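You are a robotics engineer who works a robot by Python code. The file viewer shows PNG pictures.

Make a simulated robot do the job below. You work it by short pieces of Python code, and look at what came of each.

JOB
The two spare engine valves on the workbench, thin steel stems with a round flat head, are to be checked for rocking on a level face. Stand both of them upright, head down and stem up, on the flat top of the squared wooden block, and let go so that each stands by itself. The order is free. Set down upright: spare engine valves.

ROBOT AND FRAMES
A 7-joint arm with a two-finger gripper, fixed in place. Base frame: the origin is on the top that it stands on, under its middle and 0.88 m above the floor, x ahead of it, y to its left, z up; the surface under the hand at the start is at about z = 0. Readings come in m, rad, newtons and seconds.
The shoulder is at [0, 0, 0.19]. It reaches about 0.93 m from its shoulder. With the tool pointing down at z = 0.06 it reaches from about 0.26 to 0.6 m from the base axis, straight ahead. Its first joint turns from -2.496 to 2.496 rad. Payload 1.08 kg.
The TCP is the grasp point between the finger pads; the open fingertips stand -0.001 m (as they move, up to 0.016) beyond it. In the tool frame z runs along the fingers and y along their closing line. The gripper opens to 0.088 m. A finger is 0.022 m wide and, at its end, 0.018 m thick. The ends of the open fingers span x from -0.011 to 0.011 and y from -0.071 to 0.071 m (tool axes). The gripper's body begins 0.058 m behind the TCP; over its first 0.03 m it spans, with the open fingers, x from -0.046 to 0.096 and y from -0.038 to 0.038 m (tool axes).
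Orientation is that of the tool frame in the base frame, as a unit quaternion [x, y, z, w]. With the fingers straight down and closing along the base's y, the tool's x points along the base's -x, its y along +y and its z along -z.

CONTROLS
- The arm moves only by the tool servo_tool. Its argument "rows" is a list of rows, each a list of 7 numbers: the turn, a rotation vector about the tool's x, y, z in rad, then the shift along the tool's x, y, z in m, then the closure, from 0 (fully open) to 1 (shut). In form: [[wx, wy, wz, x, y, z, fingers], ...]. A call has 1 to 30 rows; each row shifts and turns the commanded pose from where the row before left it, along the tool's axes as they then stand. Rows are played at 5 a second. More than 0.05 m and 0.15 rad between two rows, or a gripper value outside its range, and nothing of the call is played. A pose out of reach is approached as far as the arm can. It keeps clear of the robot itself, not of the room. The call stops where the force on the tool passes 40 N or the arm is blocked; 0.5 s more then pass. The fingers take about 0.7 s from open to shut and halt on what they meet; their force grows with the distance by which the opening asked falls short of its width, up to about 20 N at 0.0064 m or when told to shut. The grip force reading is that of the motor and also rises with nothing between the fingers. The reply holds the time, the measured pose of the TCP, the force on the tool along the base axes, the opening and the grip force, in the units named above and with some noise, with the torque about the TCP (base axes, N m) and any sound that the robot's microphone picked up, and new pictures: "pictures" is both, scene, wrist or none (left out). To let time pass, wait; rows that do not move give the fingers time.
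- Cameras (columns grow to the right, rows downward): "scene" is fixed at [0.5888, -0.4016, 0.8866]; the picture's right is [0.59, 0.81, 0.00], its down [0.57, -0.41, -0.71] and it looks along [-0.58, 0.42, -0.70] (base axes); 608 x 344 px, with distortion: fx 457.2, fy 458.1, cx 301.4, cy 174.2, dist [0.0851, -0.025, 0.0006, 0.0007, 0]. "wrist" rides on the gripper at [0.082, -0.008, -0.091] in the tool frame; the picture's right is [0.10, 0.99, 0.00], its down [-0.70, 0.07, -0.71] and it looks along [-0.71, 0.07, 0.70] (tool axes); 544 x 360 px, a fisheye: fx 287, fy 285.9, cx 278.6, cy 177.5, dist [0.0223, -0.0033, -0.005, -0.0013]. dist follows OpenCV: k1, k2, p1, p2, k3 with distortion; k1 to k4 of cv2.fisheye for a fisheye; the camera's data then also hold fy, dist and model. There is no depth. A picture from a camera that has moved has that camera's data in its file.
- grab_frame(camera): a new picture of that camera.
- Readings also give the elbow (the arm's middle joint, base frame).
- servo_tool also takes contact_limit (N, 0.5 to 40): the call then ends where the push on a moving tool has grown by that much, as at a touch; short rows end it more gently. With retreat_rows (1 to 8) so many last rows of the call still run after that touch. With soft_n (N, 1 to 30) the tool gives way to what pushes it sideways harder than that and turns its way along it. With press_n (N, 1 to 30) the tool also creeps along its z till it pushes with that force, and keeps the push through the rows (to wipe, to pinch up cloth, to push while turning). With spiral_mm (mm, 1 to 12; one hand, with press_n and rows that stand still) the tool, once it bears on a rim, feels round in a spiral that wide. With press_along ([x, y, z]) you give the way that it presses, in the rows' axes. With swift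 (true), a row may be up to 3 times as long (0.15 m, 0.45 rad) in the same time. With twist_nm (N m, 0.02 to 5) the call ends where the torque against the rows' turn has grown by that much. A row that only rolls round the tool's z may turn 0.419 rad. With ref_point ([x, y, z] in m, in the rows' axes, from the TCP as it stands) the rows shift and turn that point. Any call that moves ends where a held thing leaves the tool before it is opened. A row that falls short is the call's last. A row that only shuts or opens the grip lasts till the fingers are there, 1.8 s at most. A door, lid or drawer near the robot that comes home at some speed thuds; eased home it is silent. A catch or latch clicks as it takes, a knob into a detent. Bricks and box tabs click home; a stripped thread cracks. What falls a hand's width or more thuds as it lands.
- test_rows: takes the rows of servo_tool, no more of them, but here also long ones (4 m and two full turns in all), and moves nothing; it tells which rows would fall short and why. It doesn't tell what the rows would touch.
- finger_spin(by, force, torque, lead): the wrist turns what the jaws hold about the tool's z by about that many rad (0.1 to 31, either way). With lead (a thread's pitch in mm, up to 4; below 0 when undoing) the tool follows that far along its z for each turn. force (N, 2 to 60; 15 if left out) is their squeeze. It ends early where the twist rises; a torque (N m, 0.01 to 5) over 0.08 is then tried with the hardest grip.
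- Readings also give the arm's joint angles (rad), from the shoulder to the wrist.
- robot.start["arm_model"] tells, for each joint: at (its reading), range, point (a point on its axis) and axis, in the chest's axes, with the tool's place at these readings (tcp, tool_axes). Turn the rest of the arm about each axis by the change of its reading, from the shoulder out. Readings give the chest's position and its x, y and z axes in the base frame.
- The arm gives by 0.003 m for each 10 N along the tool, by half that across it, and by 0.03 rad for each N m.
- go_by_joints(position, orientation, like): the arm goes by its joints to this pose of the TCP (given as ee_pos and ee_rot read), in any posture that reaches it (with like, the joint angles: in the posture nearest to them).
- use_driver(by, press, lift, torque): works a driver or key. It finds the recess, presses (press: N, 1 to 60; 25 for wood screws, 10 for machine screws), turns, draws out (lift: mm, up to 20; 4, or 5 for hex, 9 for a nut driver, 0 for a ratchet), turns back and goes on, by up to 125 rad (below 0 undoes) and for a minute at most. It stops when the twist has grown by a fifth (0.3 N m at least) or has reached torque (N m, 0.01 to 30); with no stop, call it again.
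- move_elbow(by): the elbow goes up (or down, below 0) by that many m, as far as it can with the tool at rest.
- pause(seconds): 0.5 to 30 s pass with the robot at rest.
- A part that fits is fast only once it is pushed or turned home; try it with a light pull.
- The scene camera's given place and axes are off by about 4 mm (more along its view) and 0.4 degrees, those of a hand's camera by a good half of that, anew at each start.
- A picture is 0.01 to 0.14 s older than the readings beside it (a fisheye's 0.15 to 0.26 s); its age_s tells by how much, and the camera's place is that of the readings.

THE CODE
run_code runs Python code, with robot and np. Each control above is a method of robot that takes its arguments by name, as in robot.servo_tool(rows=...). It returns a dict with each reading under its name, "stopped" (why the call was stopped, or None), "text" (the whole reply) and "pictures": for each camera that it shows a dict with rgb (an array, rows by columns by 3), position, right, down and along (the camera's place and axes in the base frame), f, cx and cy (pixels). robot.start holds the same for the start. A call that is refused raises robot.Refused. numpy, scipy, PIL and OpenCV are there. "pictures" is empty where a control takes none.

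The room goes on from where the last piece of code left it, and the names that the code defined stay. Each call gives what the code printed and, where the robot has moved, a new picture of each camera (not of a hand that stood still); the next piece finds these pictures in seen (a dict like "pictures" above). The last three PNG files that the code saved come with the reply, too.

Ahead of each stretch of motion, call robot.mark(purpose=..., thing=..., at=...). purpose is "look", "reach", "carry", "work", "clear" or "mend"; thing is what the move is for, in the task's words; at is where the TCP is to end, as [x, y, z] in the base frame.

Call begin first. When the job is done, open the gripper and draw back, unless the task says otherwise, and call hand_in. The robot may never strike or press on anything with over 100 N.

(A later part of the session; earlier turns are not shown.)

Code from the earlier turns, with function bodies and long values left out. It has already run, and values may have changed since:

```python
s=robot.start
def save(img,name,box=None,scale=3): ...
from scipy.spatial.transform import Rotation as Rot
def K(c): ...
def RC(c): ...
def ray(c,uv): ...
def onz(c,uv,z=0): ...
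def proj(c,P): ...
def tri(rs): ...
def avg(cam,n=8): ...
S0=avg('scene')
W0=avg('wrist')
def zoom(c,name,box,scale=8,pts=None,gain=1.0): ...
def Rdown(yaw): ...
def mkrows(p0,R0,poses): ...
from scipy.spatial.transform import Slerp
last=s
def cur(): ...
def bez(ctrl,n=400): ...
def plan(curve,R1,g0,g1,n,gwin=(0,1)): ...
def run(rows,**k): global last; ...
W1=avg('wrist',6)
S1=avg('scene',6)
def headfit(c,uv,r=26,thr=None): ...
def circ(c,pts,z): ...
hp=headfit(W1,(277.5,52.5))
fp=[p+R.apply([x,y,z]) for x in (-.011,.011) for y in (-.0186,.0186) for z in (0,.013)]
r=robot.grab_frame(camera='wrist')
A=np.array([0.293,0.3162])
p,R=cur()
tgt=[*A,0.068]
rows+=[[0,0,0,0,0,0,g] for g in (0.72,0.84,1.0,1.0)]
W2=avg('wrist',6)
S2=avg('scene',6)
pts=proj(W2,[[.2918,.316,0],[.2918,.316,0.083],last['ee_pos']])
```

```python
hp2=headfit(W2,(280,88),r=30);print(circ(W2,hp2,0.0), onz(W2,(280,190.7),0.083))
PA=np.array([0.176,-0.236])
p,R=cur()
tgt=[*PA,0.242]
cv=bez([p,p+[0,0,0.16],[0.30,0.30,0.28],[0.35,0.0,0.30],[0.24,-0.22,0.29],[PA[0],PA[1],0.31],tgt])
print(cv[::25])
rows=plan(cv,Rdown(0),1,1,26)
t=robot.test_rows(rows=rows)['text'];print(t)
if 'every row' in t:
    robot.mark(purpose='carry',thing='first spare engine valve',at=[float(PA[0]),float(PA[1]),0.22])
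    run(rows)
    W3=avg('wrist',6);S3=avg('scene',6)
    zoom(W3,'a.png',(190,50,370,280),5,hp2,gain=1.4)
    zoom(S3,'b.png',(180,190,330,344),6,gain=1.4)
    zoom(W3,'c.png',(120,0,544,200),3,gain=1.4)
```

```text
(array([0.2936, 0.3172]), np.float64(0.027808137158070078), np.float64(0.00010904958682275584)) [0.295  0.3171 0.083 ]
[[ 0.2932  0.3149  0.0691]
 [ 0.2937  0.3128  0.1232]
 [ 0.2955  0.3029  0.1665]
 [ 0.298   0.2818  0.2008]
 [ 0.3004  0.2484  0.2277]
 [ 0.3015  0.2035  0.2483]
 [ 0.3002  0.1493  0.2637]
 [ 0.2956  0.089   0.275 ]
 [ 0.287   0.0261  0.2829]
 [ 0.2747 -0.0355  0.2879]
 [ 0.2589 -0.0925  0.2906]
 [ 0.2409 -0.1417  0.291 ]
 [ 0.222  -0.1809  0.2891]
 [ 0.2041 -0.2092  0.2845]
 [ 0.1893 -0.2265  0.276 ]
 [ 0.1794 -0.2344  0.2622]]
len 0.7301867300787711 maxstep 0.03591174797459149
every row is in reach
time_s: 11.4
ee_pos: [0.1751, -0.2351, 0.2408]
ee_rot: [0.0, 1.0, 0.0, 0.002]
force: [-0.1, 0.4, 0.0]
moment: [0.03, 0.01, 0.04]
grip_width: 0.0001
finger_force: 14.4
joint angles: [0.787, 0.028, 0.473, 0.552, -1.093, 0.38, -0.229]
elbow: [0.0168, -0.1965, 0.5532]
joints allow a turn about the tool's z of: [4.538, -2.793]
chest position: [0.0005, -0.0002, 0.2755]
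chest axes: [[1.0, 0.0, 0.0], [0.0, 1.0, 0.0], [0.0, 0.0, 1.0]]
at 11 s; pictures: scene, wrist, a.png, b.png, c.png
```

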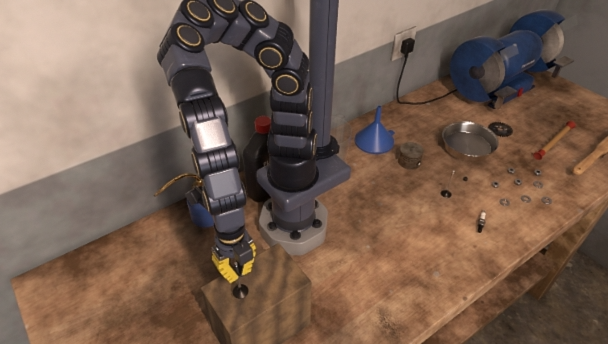

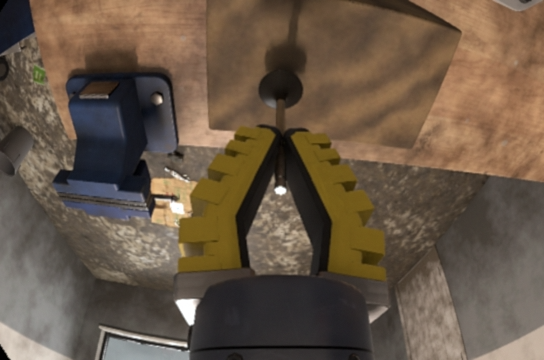

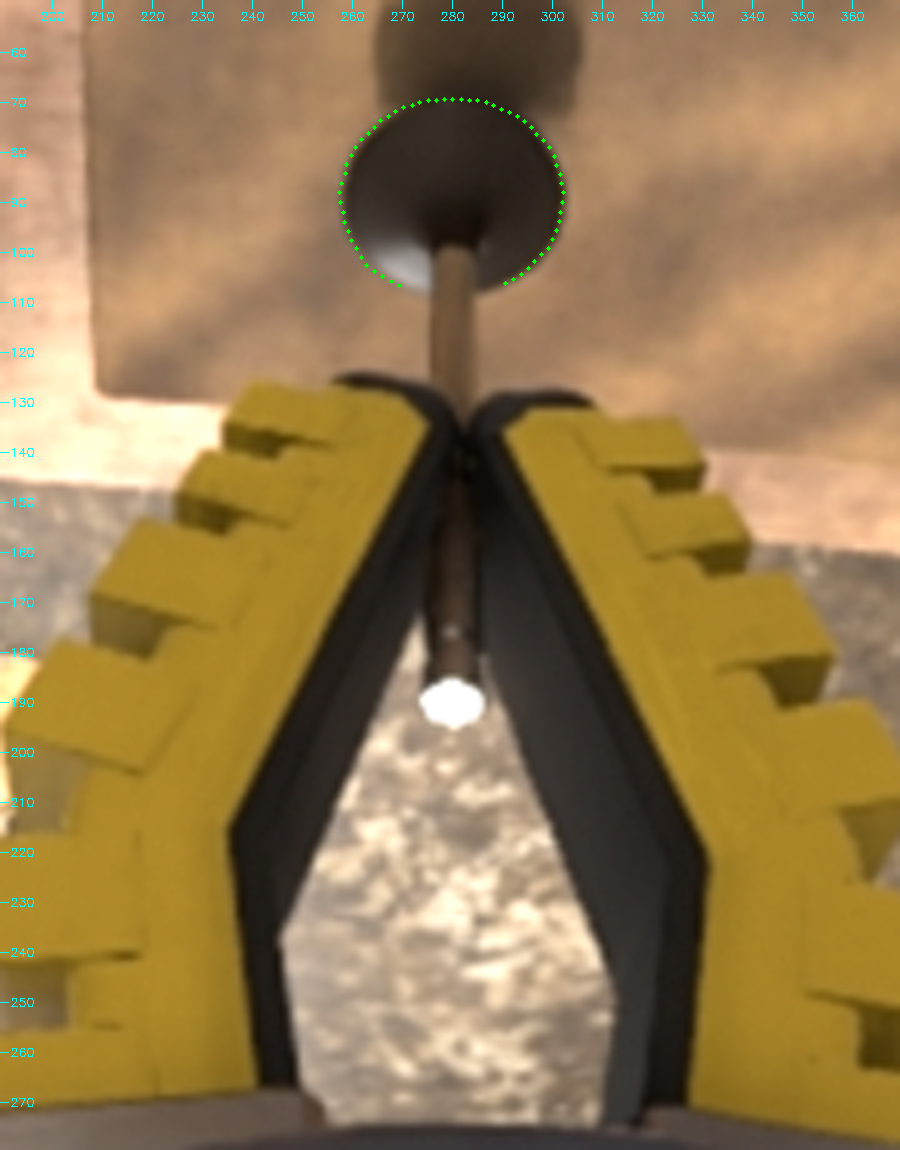

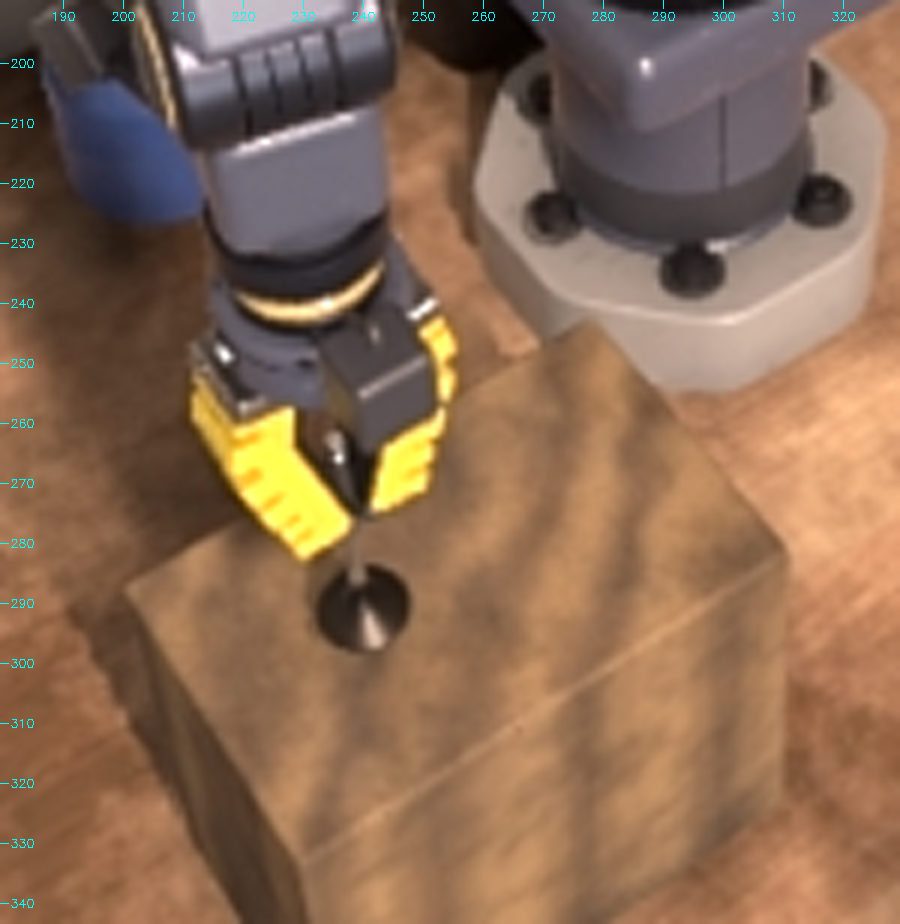

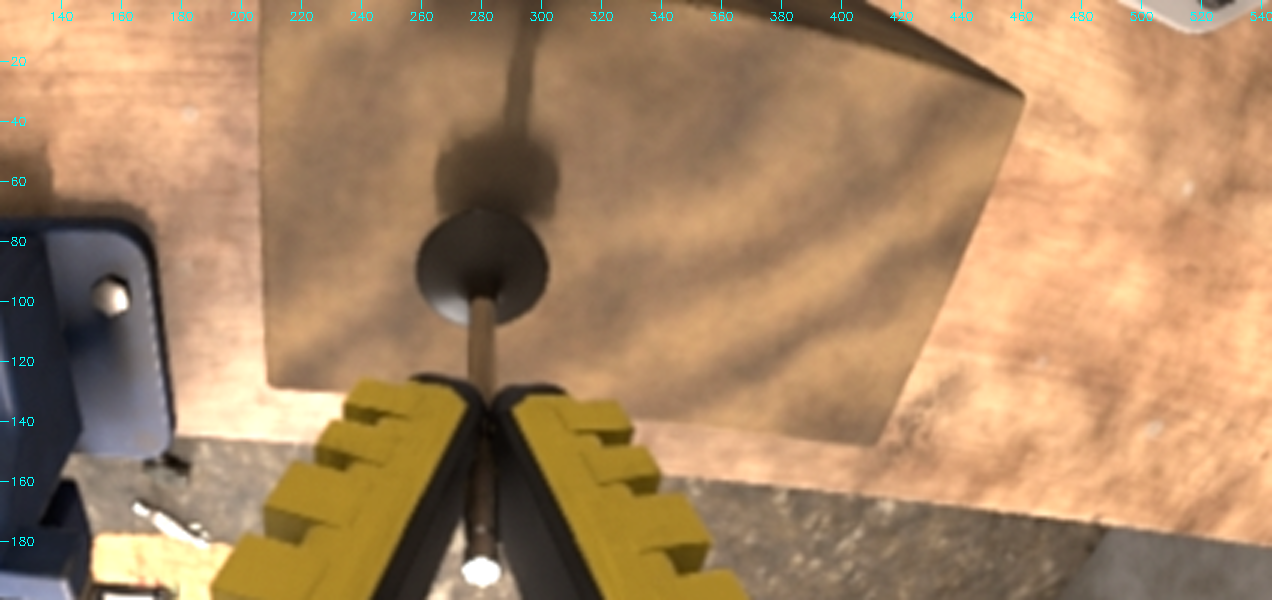

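```python
zs=[]
for a,b in [((311,281.5),(412,148)),((278,243),(461.3,31.5)),((229.5,333),(208.8,128.3))]:
    t=tri([ray(S0,a),ray(W3,b)]);print(t);zs.append(t[0][2])
p,R=cur()
if abs(np.mean(zs)-0.151)<0.004:
    zz=[p[2]-0.004,p[2]-0.008,p[2]-0.012,p[2]-0.015]
    while zz[-1]>0.2155: zz.append(zz[-1]-0.001)
    rows=mkrows(p,R,[([p[0],p[1],z],R,1) for z in zz])
    robot.mark(purpose='carry',thing='first spare engine valve',at=[float(p[0]),float(p[1]),0.22])
    run(rows,contact_limit=2.0)
    W4=avg('wrist',6);S4=avg('scene',6)
    zoom(W4,'a.png',(190,50,370,280),5,hp2,gain=1.4)
    zoom(S4,'b.png',(180,190,330,344),6,gain=1.4)
```

```text
(array([ 0.2242, -0.116 ,  0.1544]), [np.float64(0.0005307132979606323), np.float64(0.0005307132979605981)])
(array([ 0.1183, -0.1182,  0.1569]), [np.float64(0.0002454781120821156), np.float64(0.00024547811208210183)])
(array([ 0.2233, -0.2845,  0.1547]), [np.float64(0.0011794484488062405), np.float64(0.0011794484488061743)])
at 11 s; pictures: none, as the robot has not moved
```

```python
p,R=cur()
zz=[p[2]-0.003,p[2]-0.007,p[2]-0.010,p[2]-0.012]
while zz[-1]>0.2165: zz.append(zz[-1]-0.001)
rows=mkrows(p,R,[([p[0],p[1],z],R,1) for z in zz])
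robot.mark(purpose='carry',thing='first spare engine valve',at=[float(p[0]),float(p[1]),0.222])
run(rows,contact_limit=2.0)
W4=avg('wrist',6);S4=avg('scene',6)
print(W4['position'],W3['position'])
zoom(W4,'a.png',(190,50,370,280),5,hp2,gain=1.4)
zoom(S4,'b.png',(180,190,330,344),6,gain=1.4)
```

```text
time_s: 14.0
ee_pos: [0.1757, -0.2361, 0.2248]
ee_rot: [0.0, 1.0, 0.0, 0.001]
force: [0.8, 1.0, 1.0]
moment: [0.01, 0.03, -0.02]
grip_width: 0.0001
finger_force: 14.2
joint angles: [0.817, 0.044, 0.452, 0.564, -1.105, 0.353, -0.211]
elbow: [0.0267, -0.2038, 0.5479]
joints allow a turn about the tool's z of: [4.712, -2.793]
chest position: [0.0005, -0.0002, 0.2755]
chest axes: [[1.0, 0.0, 0.0], [0.0, 1.0, 0.0], [0.0, 0.0, 1.0]]
stopped in row 10: the force on the tool changed by as much as was asked; the commanded pose now lies on the row's line, as far along as the tool got
[ 0.0924 -0.2428  0.3146] [ 0.0932 -0.2426  0.3319]
at 14 s; pictures: scene, wrist, a.png, b.png
```

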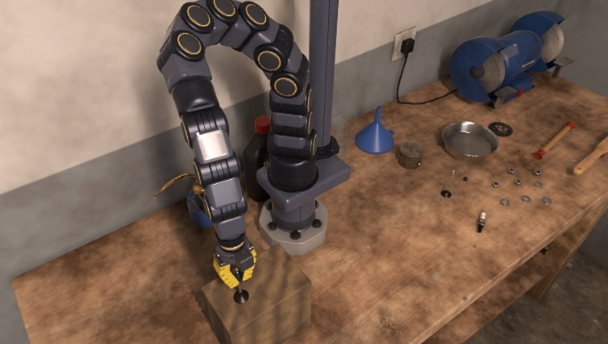

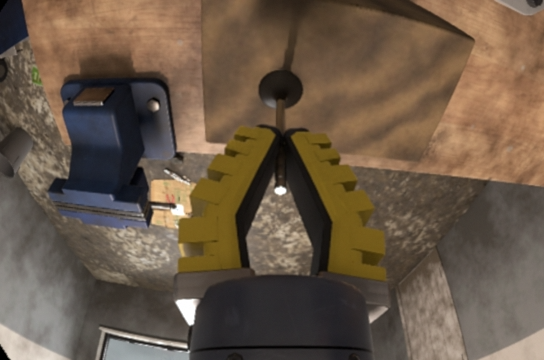

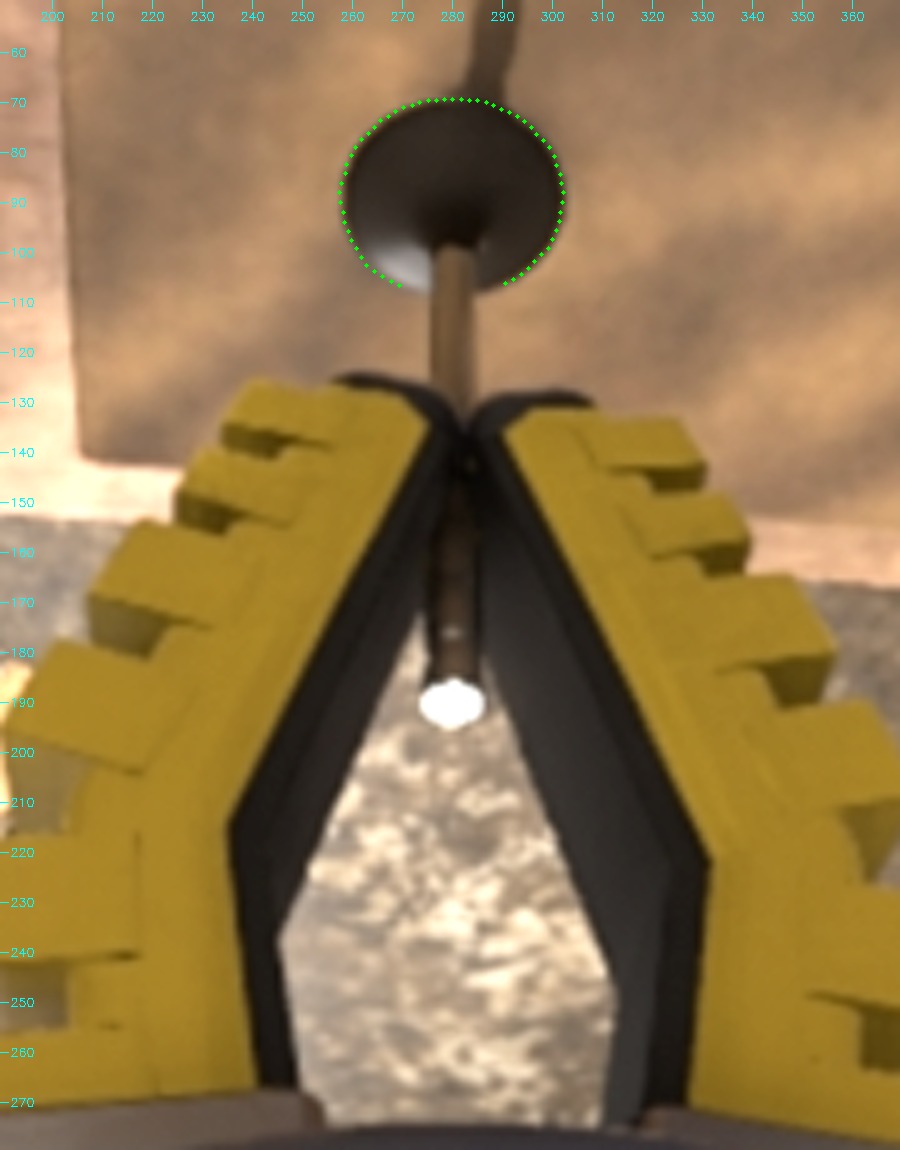

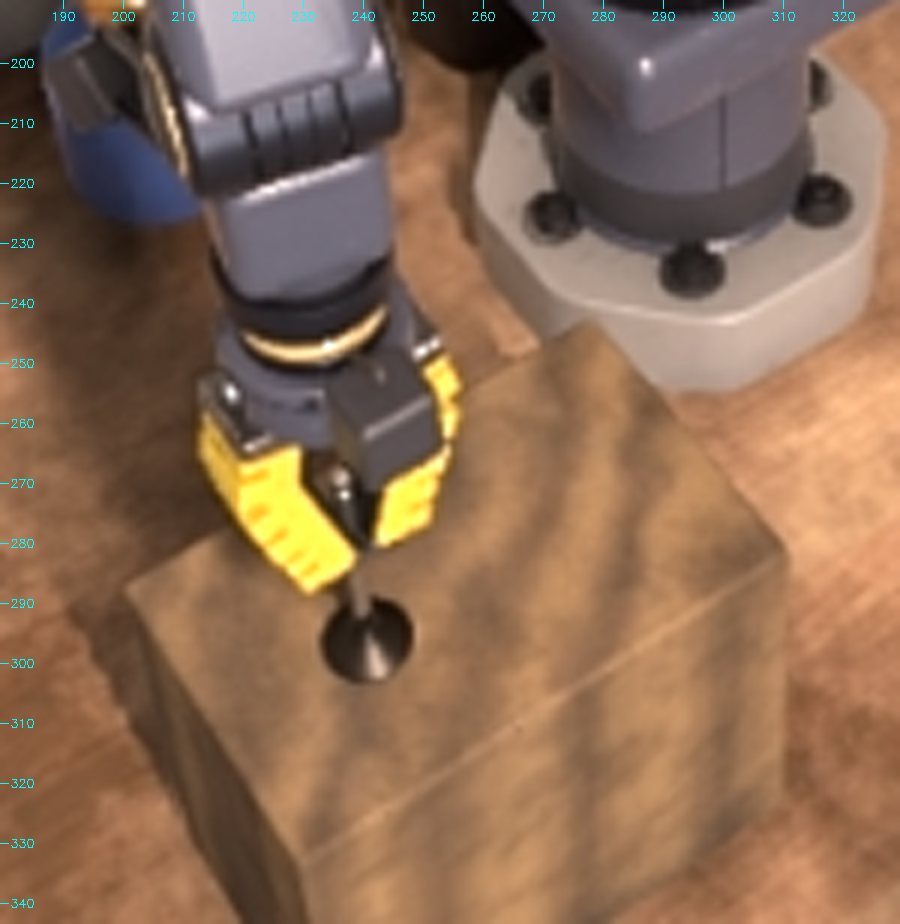

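```python
p,R=cur()
tgt=[p[0],p[1],0.285]
rows=[[0,0,0,0,0,0,g] for g in (0.9,0.8,0.7,0.6,0.6)]+plan(bez([p,tgt]),R,0.6,0.6,4)
robot.mark(purpose='clear',thing='first spare engine valve',at=[float(x) for x in tgt])
run(rows)
W5=avg('wrist',6);S5=avg('scene',8)
zoom(W5,'a.png',(190,10,370,200),5,gain=1.4)
zoom(S5,'b.png',(180,190,330,344),6,gain=1.4)
zoom(S5,'c.png',(380,110,520,240),7,gain=1.2)
```

```text
len 0.060199999999999976 maxstep 0.019203721057931444
time_s: 16.7
ee_pos: [0.1755, -0.2351, 0.2829]
ee_rot: [0.0, 1.0, 0.0, 0.002]
force: [-0.1, 0.5, -0.4]
moment: [-0.01, -0.02, 0.01]
grip_width: 0.0374
finger_force: 3.5
joint angles: [0.689, -0.009, 0.494, 0.515, -1.031, 0.445, -0.278]
elbow: [0.0098, -0.1863, 0.5718]
joints allow a turn about the tool's z of: [4.538, -2.793]
chest position: [0.0005, -0.0002, 0.2755]
chest axes: [[1.0, 0.0, 0.0], [0.0, 1.0, 0.0], [0.0, 0.0, 1.0]]
at 17 s; pictures: scene, wrist, a.png, b.png, c.png
```

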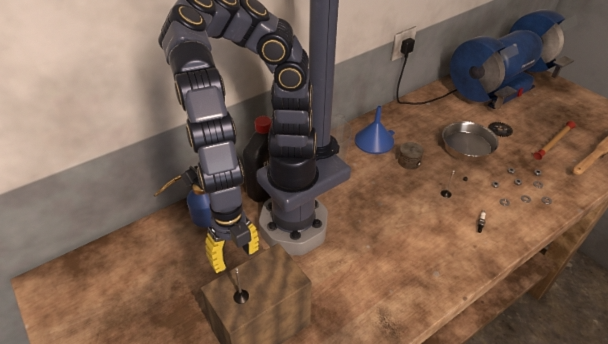

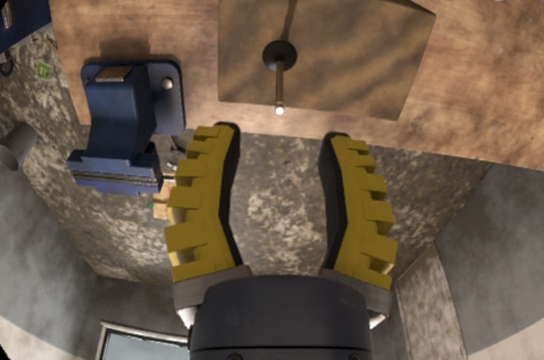

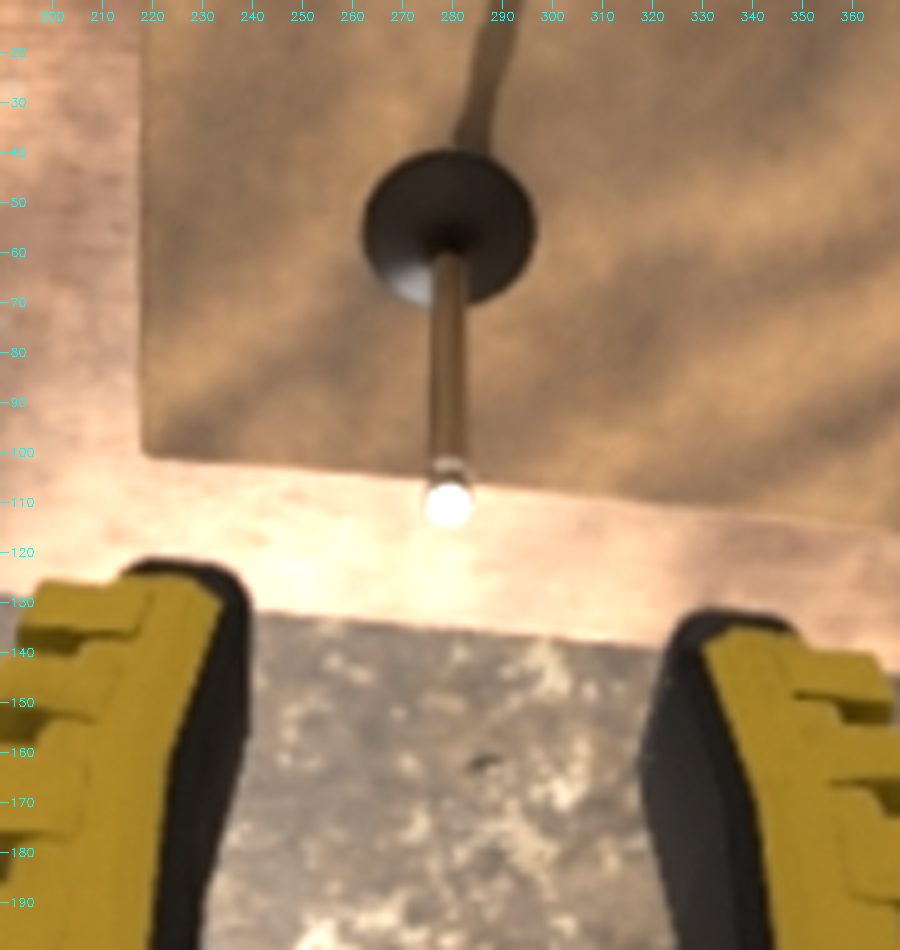

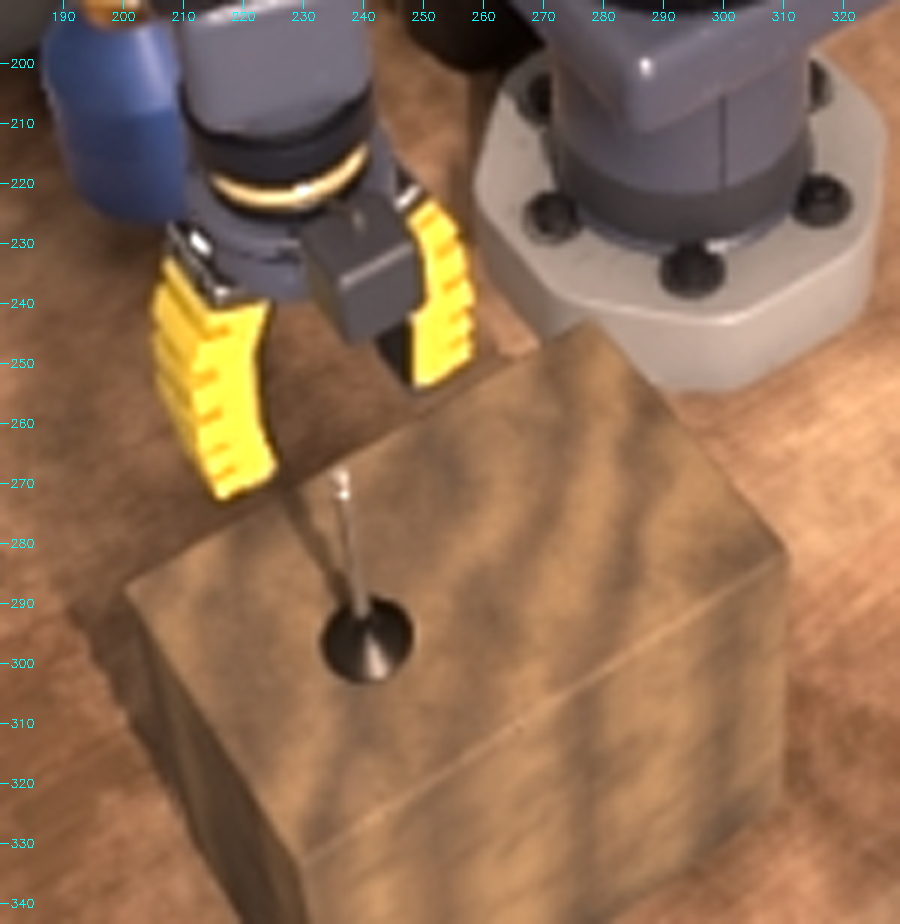

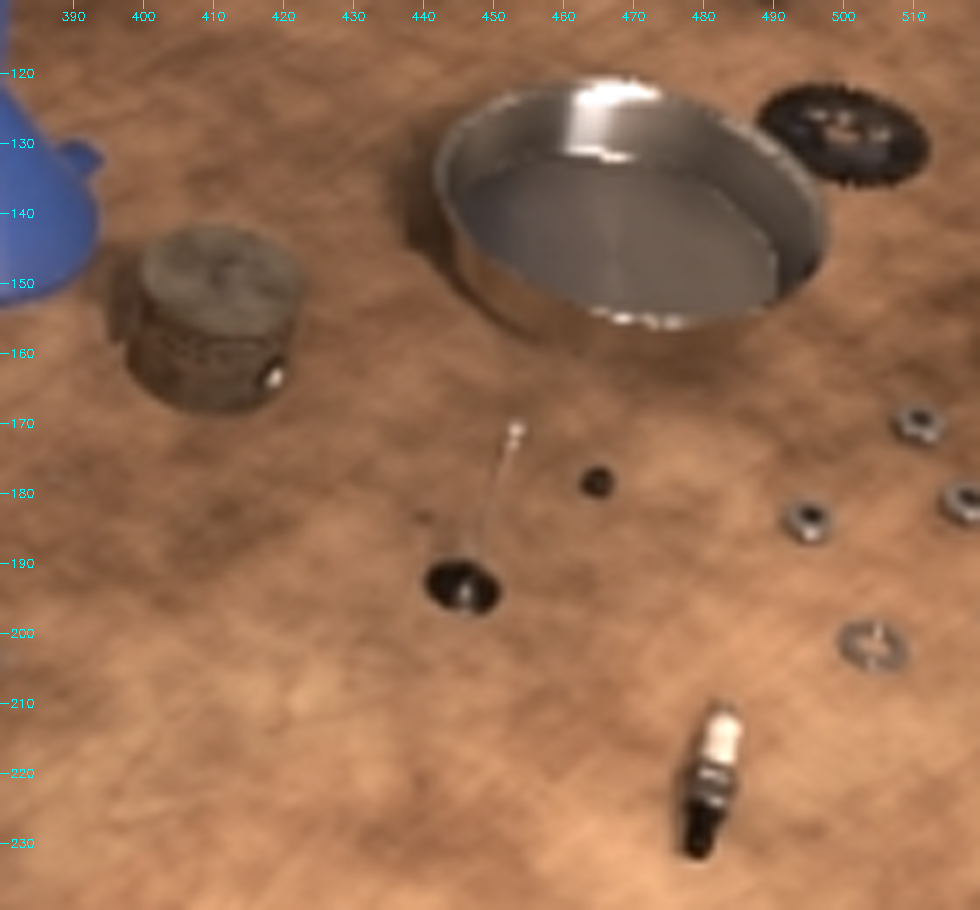

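```python
print([onz(S0,(322,148),z) for z in (0.13,0.15,0.17)], onz(S0,(411,149),0.045))
B=np.array([0.139,0.3893])
p,R=cur()
tgt=[*B,0.125]
cv=bez([p,[0.25,-0.19,0.31],[0.35,0.0,0.30],[0.30,0.27,0.28],[B[0],B[1],0.27],tgt])
print(np.c_[cv[::25],np.hypot(cv[::25,0],cv[::25,1])])
rows=plan(cv,Rdown(0),0.6,0.6,23)
t=robot.test_rows(rows=rows)['text'];print(t)
if 'every row' in t:
    robot.mark(purpose='reach',thing='second spare engine valve',at=[float(B[0]),float(B[1]),0.068])
    run(rows)
    W6=avg('wrist',6);S6=avg('scene',6)
    pts=proj(W6,[[*B,0],[*B,0.083],last['ee_pos']]);print(pts,W6['position'])
    zoom(W6,'a.png',(200,20,360,200),6,pts)
    zoom(S6,'b.png',(380,90,520,220),7)
```

```text
[array([-0.0779,  0.1438,  0.13  ]), array([-0.0603,  0.1294,  0.15  ]), array([-0.0426,  0.115 ,  0.17  ])] [-0.0054  0.4011  0.045 ]
[[ 0.1755 -0.2351  0.2829  0.2934]
 [ 0.1994 -0.2155  0.29    0.2936]
 [ 0.223  -0.1856  0.2946  0.2901]
 [ 0.2442 -0.1468  0.297   0.2849]
 [ 0.2615 -0.1006  0.2975  0.2802]
 [ 0.2737 -0.0489  0.2965  0.278 ]
 [ 0.2799  0.0066  0.2939  0.28  ]
 [ 0.2798  0.0641  0.2899  0.2871]
 [ 0.2735  0.1215  0.2845  0.2993]
 [ 0.2614  0.177   0.2773  0.3157]
 [ 0.2444  0.229   0.2681  0.3349]
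 [ 0.2237  0.2756  0.2562  0.355 ]
 [ 0.201   0.3156  0.2409  0.3742]
 [ 0.1784  0.3477  0.2213  0.3908]
 [ 0.1585  0.371   0.1962  0.4035]
 [ 0.1442  0.3849  0.164   0.4111]]
len 0.7640672466797892 maxstep 0.04247137567027982
every row is in reach
time_s: 21.5
ee_pos: [0.139, 0.3899, 0.1265]
ee_rot: [0.001, 1.0, 0.0, -0.002]
force: [-0.4, 0.6, -0.6]
moment: [0.02, 0.02, -0.01]
grip_width: 0.0374
finger_force: 3.2
joint angles: [-1.185, 0.248, -0.052, 0.436, 0.131, 0.218, 1.154]
elbow: [0.0991, 0.2984, 0.495]
joints allow a turn about the tool's z of: [2.094, -0.873]
chest position: [0.0005, -0.0002, 0.2755]
chest axes: [[1.0, 0.0, 0.0], [0.0, 1.0, 0.0], [0.0, 0.0, 1.0]]
[[277.6558  54.7695]
 [277.2991 107.7184]
 [278.3666 159.943 ]] [0.0572 0.3815 0.2194]
at 22 s; pictures: scene, wrist, a.png, b.png
```

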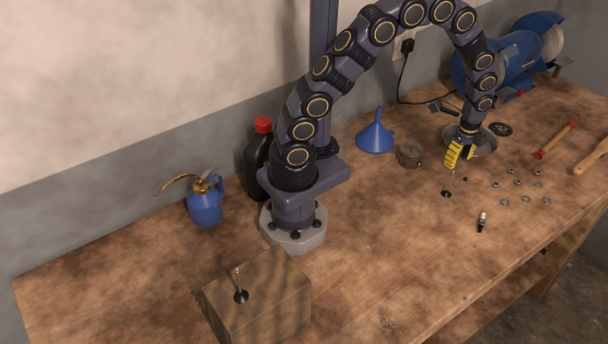

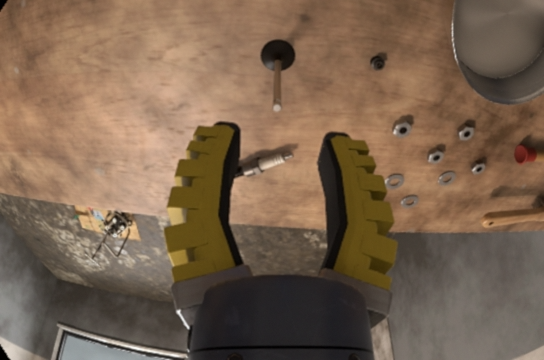

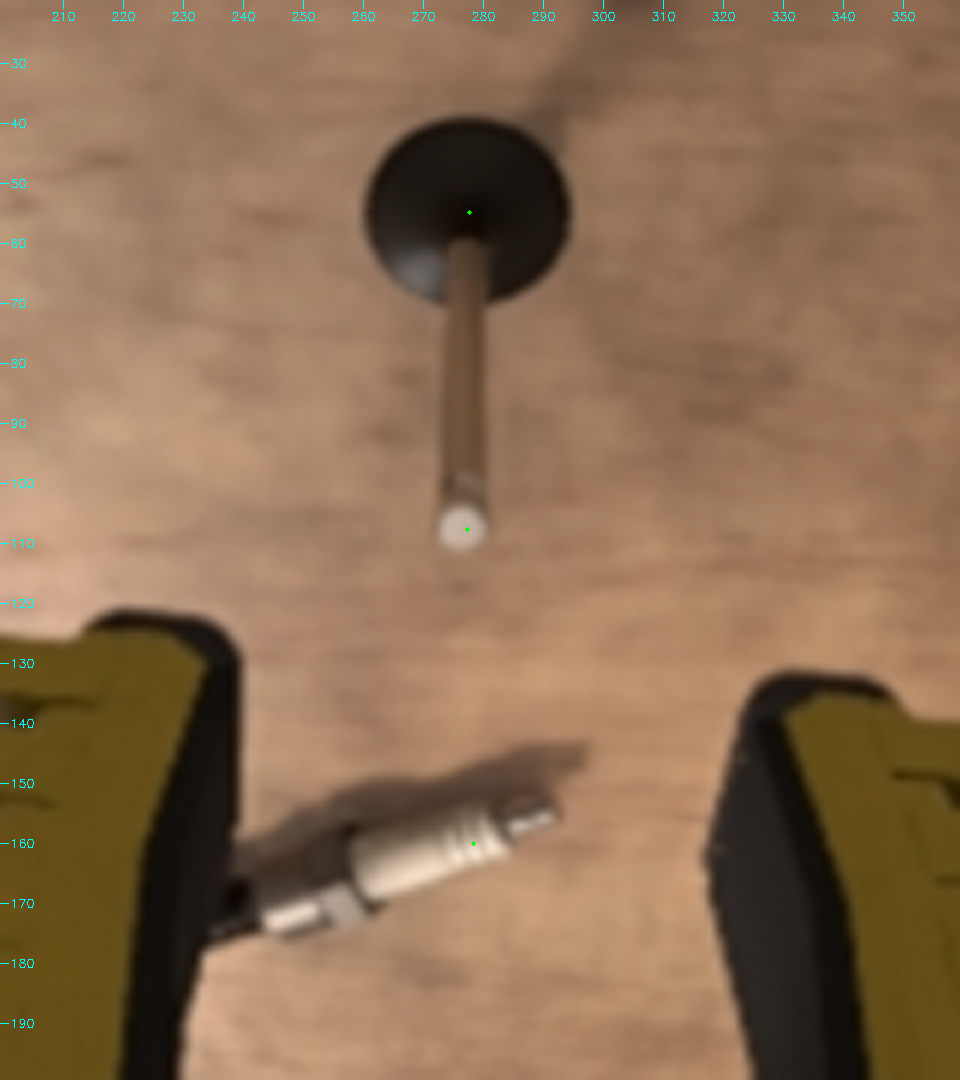

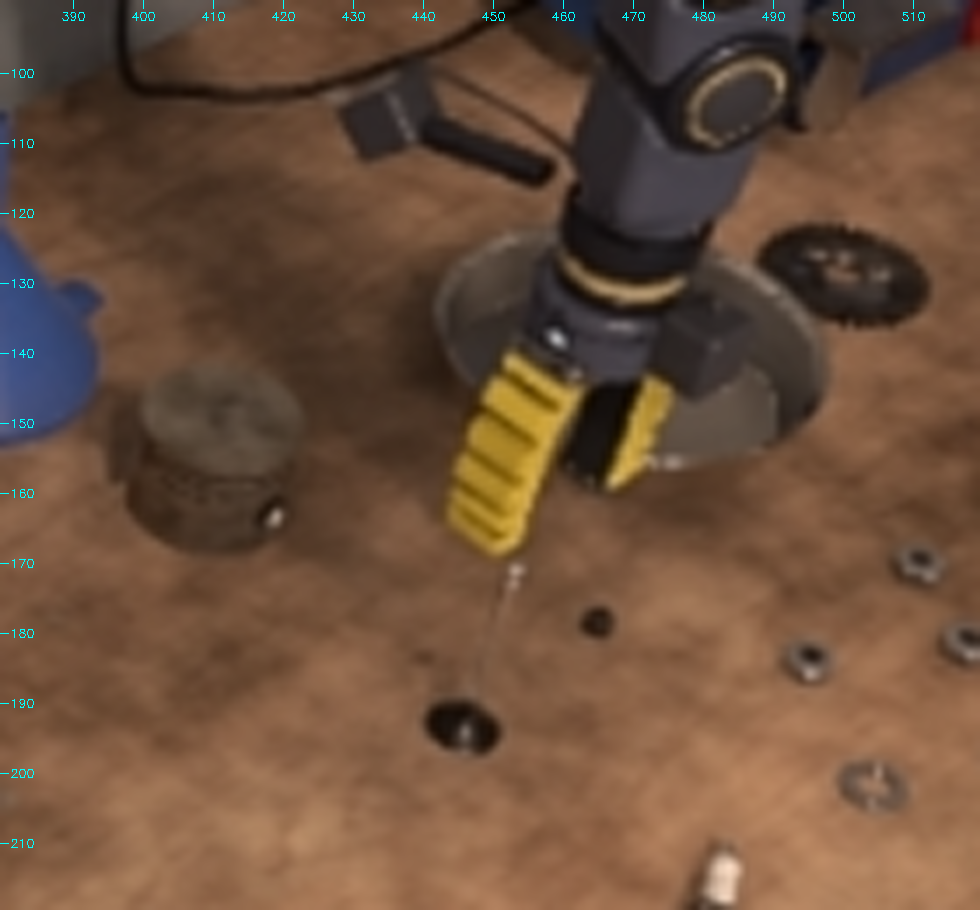

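```python
print(circ(W6,headfit(W6,(277.5,54.7)),0))
B=np.array([0.1392,0.3889])
p,R=cur()
tgt=[*B,0.068]
rows=plan(bez([p,[B[0],B[1],0.10],tgt]),Rdown(0),0.6,0.6,5)
rows+=[[0,0,0,0,0,0,g] for g in (0.72,0.84,1.0,1.0)]
robot.mark(purpose='reach',thing='second spare engine valve',at=[float(x) for x in tgt])
run(rows)
pgB=cur()
W7=avg('wrist',6);S7=avg('scene',6)
print(W7['position'])
zoom(W7,'a.png',(190,50,370,280),5,hp2,gain=1.4)
zoom(S7,'b.png',(380,90,520,220),7)
```

```text
(array([0.1394, 0.3892]), np.float64(0.027260566487472302), np.float64(8.515005693156013e-05))
len 0.05851245145044034 maxstep 0.014965318635885301
time_s: 24.3
ee_pos: [0.1387, 0.3908, 0.0687]
ee_rot: [0.0, 1.0, -0.002, 0.002]
force: [-0.1, -1.7, 2.6]
mean force: [0.02, -0.33, 1.42]
moment: [-0.01, 0.02, -0.01]
grip_width: 0.0002
finger_force: 13.9
joint angles: [-1.185, 0.298, -0.059, 0.436, 0.143, 0.169, 1.154]
elbow: [0.1037, 0.3204, 0.4463]
joints allow a turn about the tool's z of: [2.094, -0.873]
chest position: [0.0005, -0.0002, 0.2755]
chest axes: [[1.0, 0.0, 0.0], [0.0, 1.0, 0.0], [0.0, 0.0, 1.0]]
[0.0545 0.3818 0.1604]
at 24 s; pictures: scene, wrist, a.png, b.png
```

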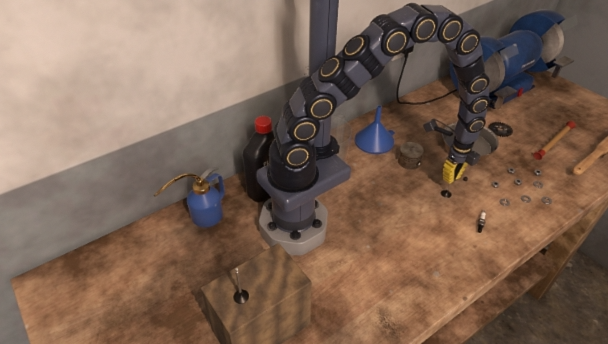

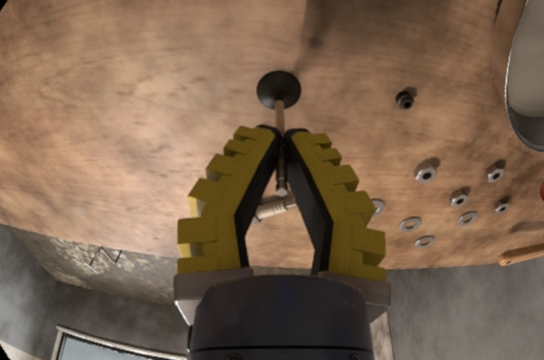

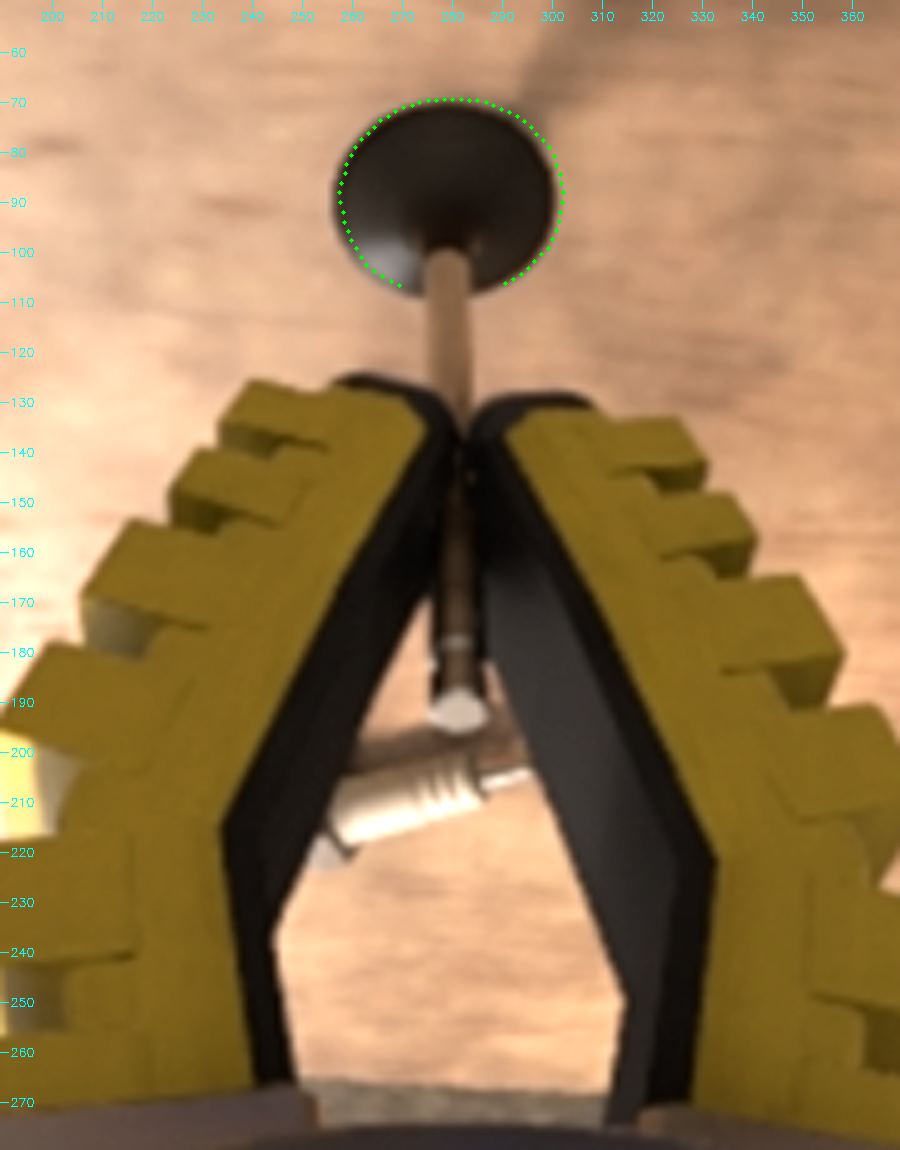

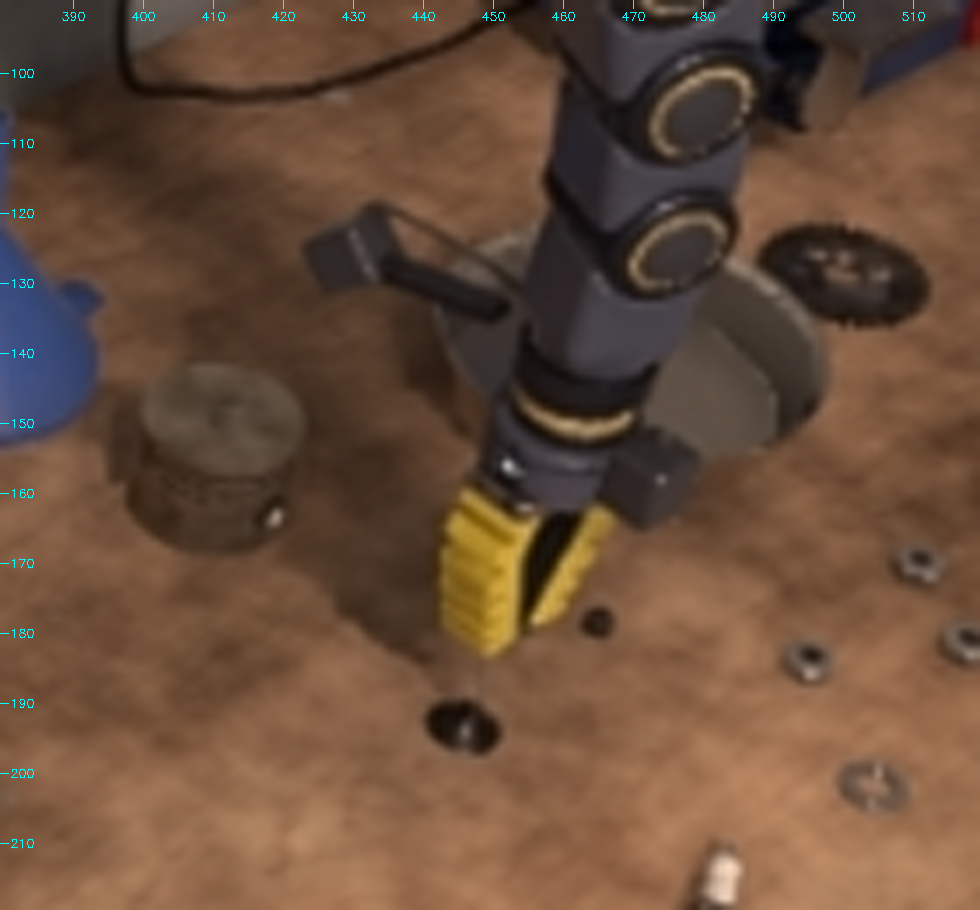

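```python
PB=np.array([0.179,-0.163])
p,R=cur()
tgt=[*PB,0.24]
cv=bez([p,p+[0,0,0.17],[0.20,0.36,0.28],[0.38,0.12,0.30],[0.26,-0.13,0.29],[PB[0],PB[1],0.31],tgt])
print(np.c_[cv[::25],np.hypot(cv[::25,0],cv[::25,1])])
rows=plan(cv,Rdown(0),1,1,26)
t=robot.test_rows(rows=rows+[[0,0,0,0,0,0.02,1],[0,0,0,0,0,-0.07,.6]])['text'];print(t)
if 'every row' in t:
    robot.mark(purpose='carry',thing='second spare engine valve',at=[float(PB[0]),float(PB[1]),0.224])
    run(rows)
    W8=avg('wrist',6);S8=avg('scene',6)
    print(W8['position'])
    zoom(W8,'a.png',(190,50,370,280),5,hp2,gain=1.4)
    zoom(S8,'b.png',(180,190,330,344),6,gain=1.4)
```

```text
[[ 0.1387  0.3908  0.0687  0.4147]
 [ 0.1425  0.3882  0.1255  0.4135]
 [ 0.1539  0.3779  0.17    0.408 ]
 [ 0.1715  0.3574  0.2046  0.3964]
 [ 0.1931  0.3259  0.231   0.3788]
 [ 0.2156  0.2839  0.251   0.3565]
 [ 0.2361  0.2331  0.2658  0.3318]
 [ 0.252   0.1758  0.2764  0.3073]
 [ 0.2614  0.1151  0.2837  0.2856]
 [ 0.2633  0.0543  0.2884  0.2689]
 [ 0.2578 -0.0033  0.2907  0.2578]
 [ 0.2459 -0.0547  0.2909  0.2519]
 [ 0.2295 -0.0972  0.2888  0.2492]
 [ 0.2115 -0.1292  0.2839  0.2478]
 [ 0.1949 -0.15    0.2751  0.246 ]
 [ 0.1832 -0.1605  0.2609  0.2435]]
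len 0.7518270844639563 maxstep 0.036969831159004804
every row is in reach
time_s: 29.9
ee_pos: [0.1812, -0.1658, 0.2379]
ee_rot: [0.0, 1.0, -0.001, -0.001]
force: [-0.3, -1.1, -0.2]
moment: [-0.01, 0.0, -0.02]
grip_width: 0.0002
finger_force: 14.5
joint angles: [0.742, -0.002, 0.354, 0.618, -0.939, 0.312, -0.059]
elbow: [0.0431, -0.1578, 0.5764]
joints allow a turn about the tool's z of: [4.538, -3.142]
chest position: [0.0005, -0.0002, 0.2755]
chest axes: [[1.0, 0.0, 0.0], [0.0, 1.0, 0.0], [0.0, 0.0, 1.0]]
[ 0.0985 -0.1739  0.3289]
at 30 s; pictures: scene, wrist, a.png, b.png
```

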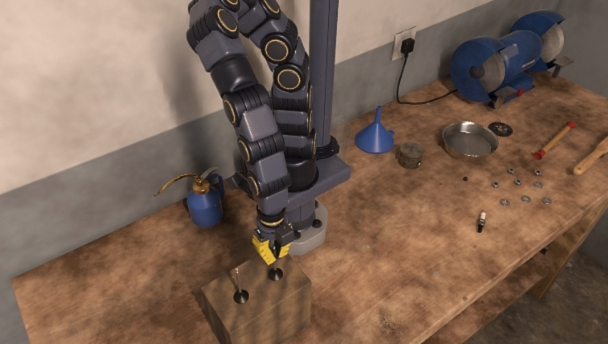

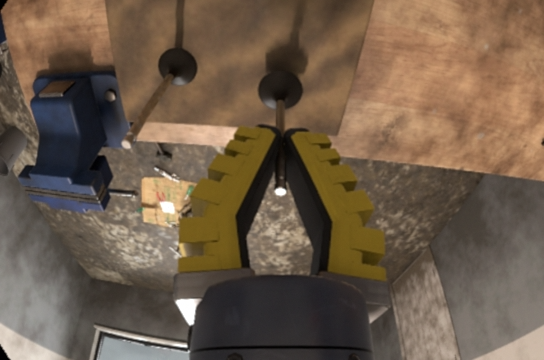

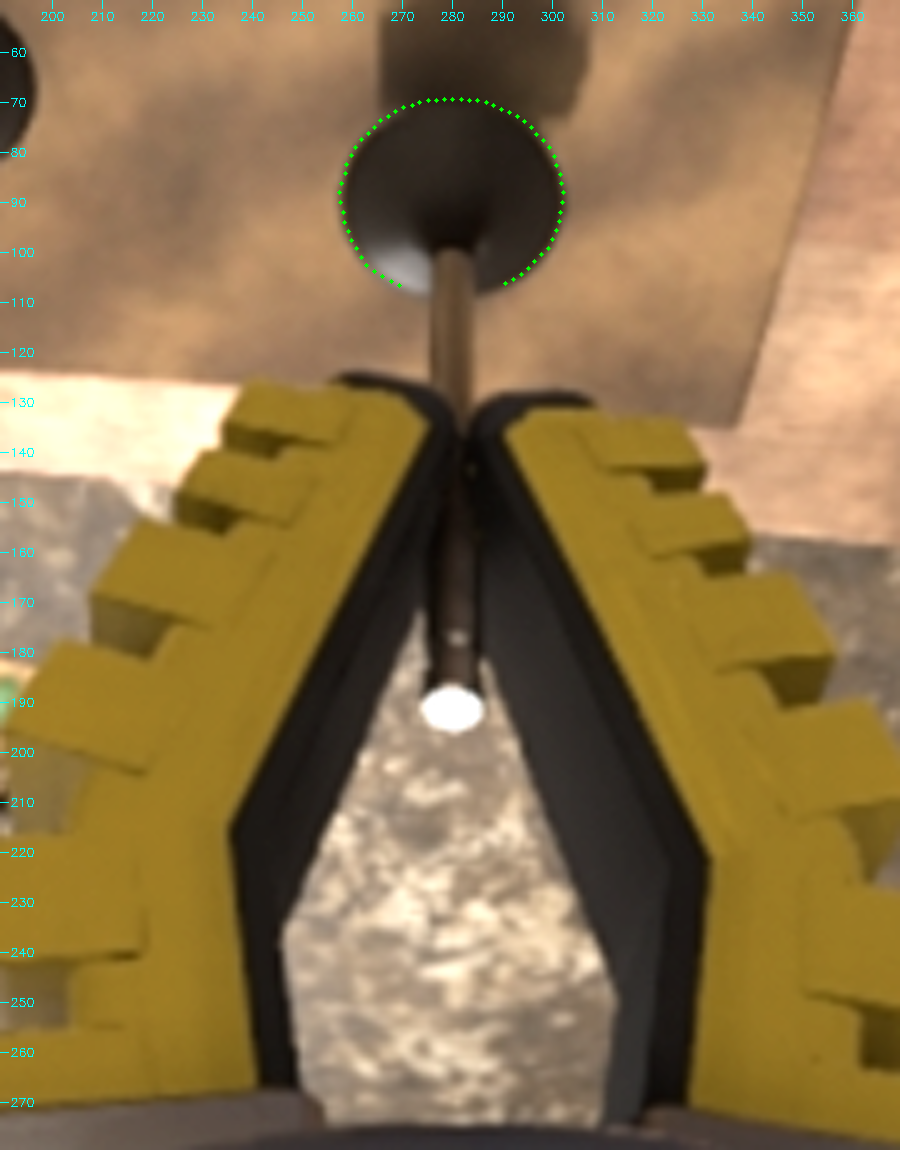

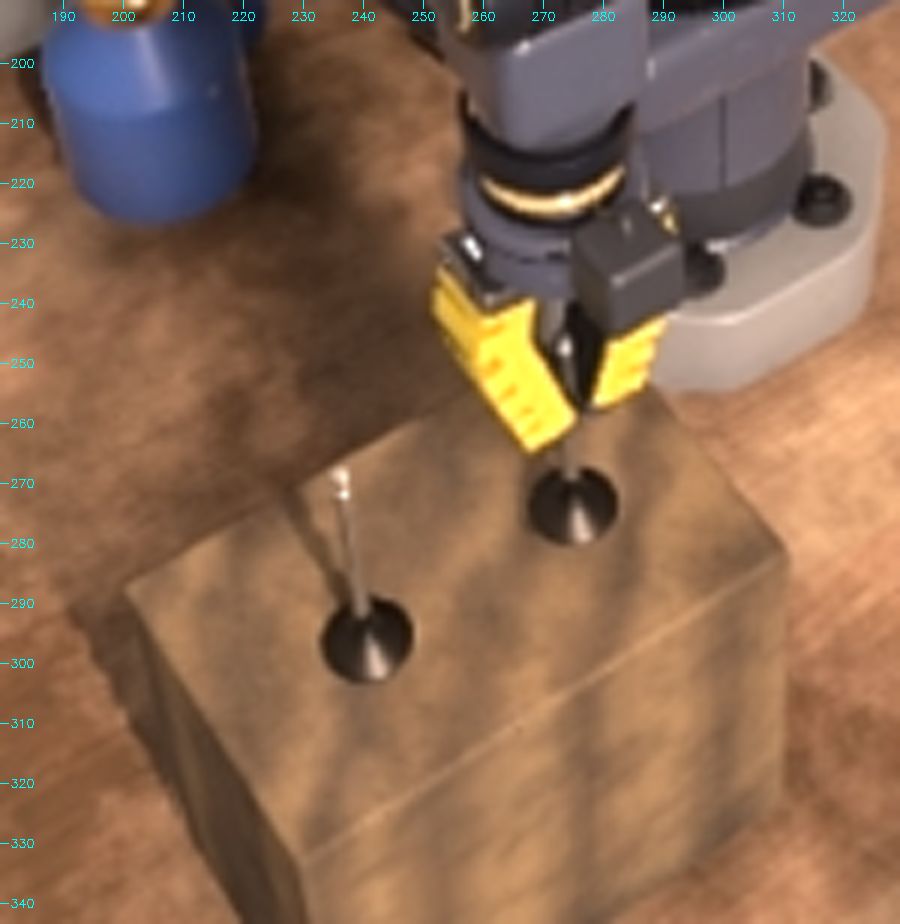

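```python
p,R=cur()
zz=[p[2]-0.003,p[2]-0.007,p[2]-0.010]
while zz[-1]>0.2195: zz.append(zz[-1]-0.001)
rows=mkrows(p,R,[([p[0],p[1],z],R,1) for z in zz])
robot.mark(purpose='carry',thing='second spare engine valve',at=[float(p[0]),float(p[1]),0.224])
run(rows,contact_limit=2.0)
W9=avg('wrist',6);S9=avg('scene',6)
print(W9['position'])
zoom(W9,'a.png',(110,40,370,280),4,hp2,gain=1.4)
zoom(S9,'b.png',(180,190,330,344),6,gain=1.4)
```

```text
time_s: 32.2
ee_pos: [0.1809, -0.1644, 0.2232]
ee_rot: [0.0, 1.0, -0.001, 0.0]
force: [-0.3, 1.0, 0.2]
moment: [0.0, -0.02, -0.01]
grip_width: 0.0002
finger_force: 14.4
joint angles: [0.754, 0.012, 0.328, 0.627, -0.942, 0.284, -0.044]
elbow: [0.0529, -0.163, 0.5732]
joints allow a turn about the tool's z of: [4.538, -3.142]
chest position: [0.0005, -0.0002, 0.2755]
chest axes: [[1.0, 0.0, 0.0], [0.0, 1.0, 0.0], [0.0, 0.0, 1.0]]
stopped in row 9: the force on the tool changed by as much as was asked; the commanded pose now lies on the row's line, as far along as the tool got
[ 0.098  -0.1742  0.315 ]
at 32 s; pictures: scene, wrist, a.png, b.png
```

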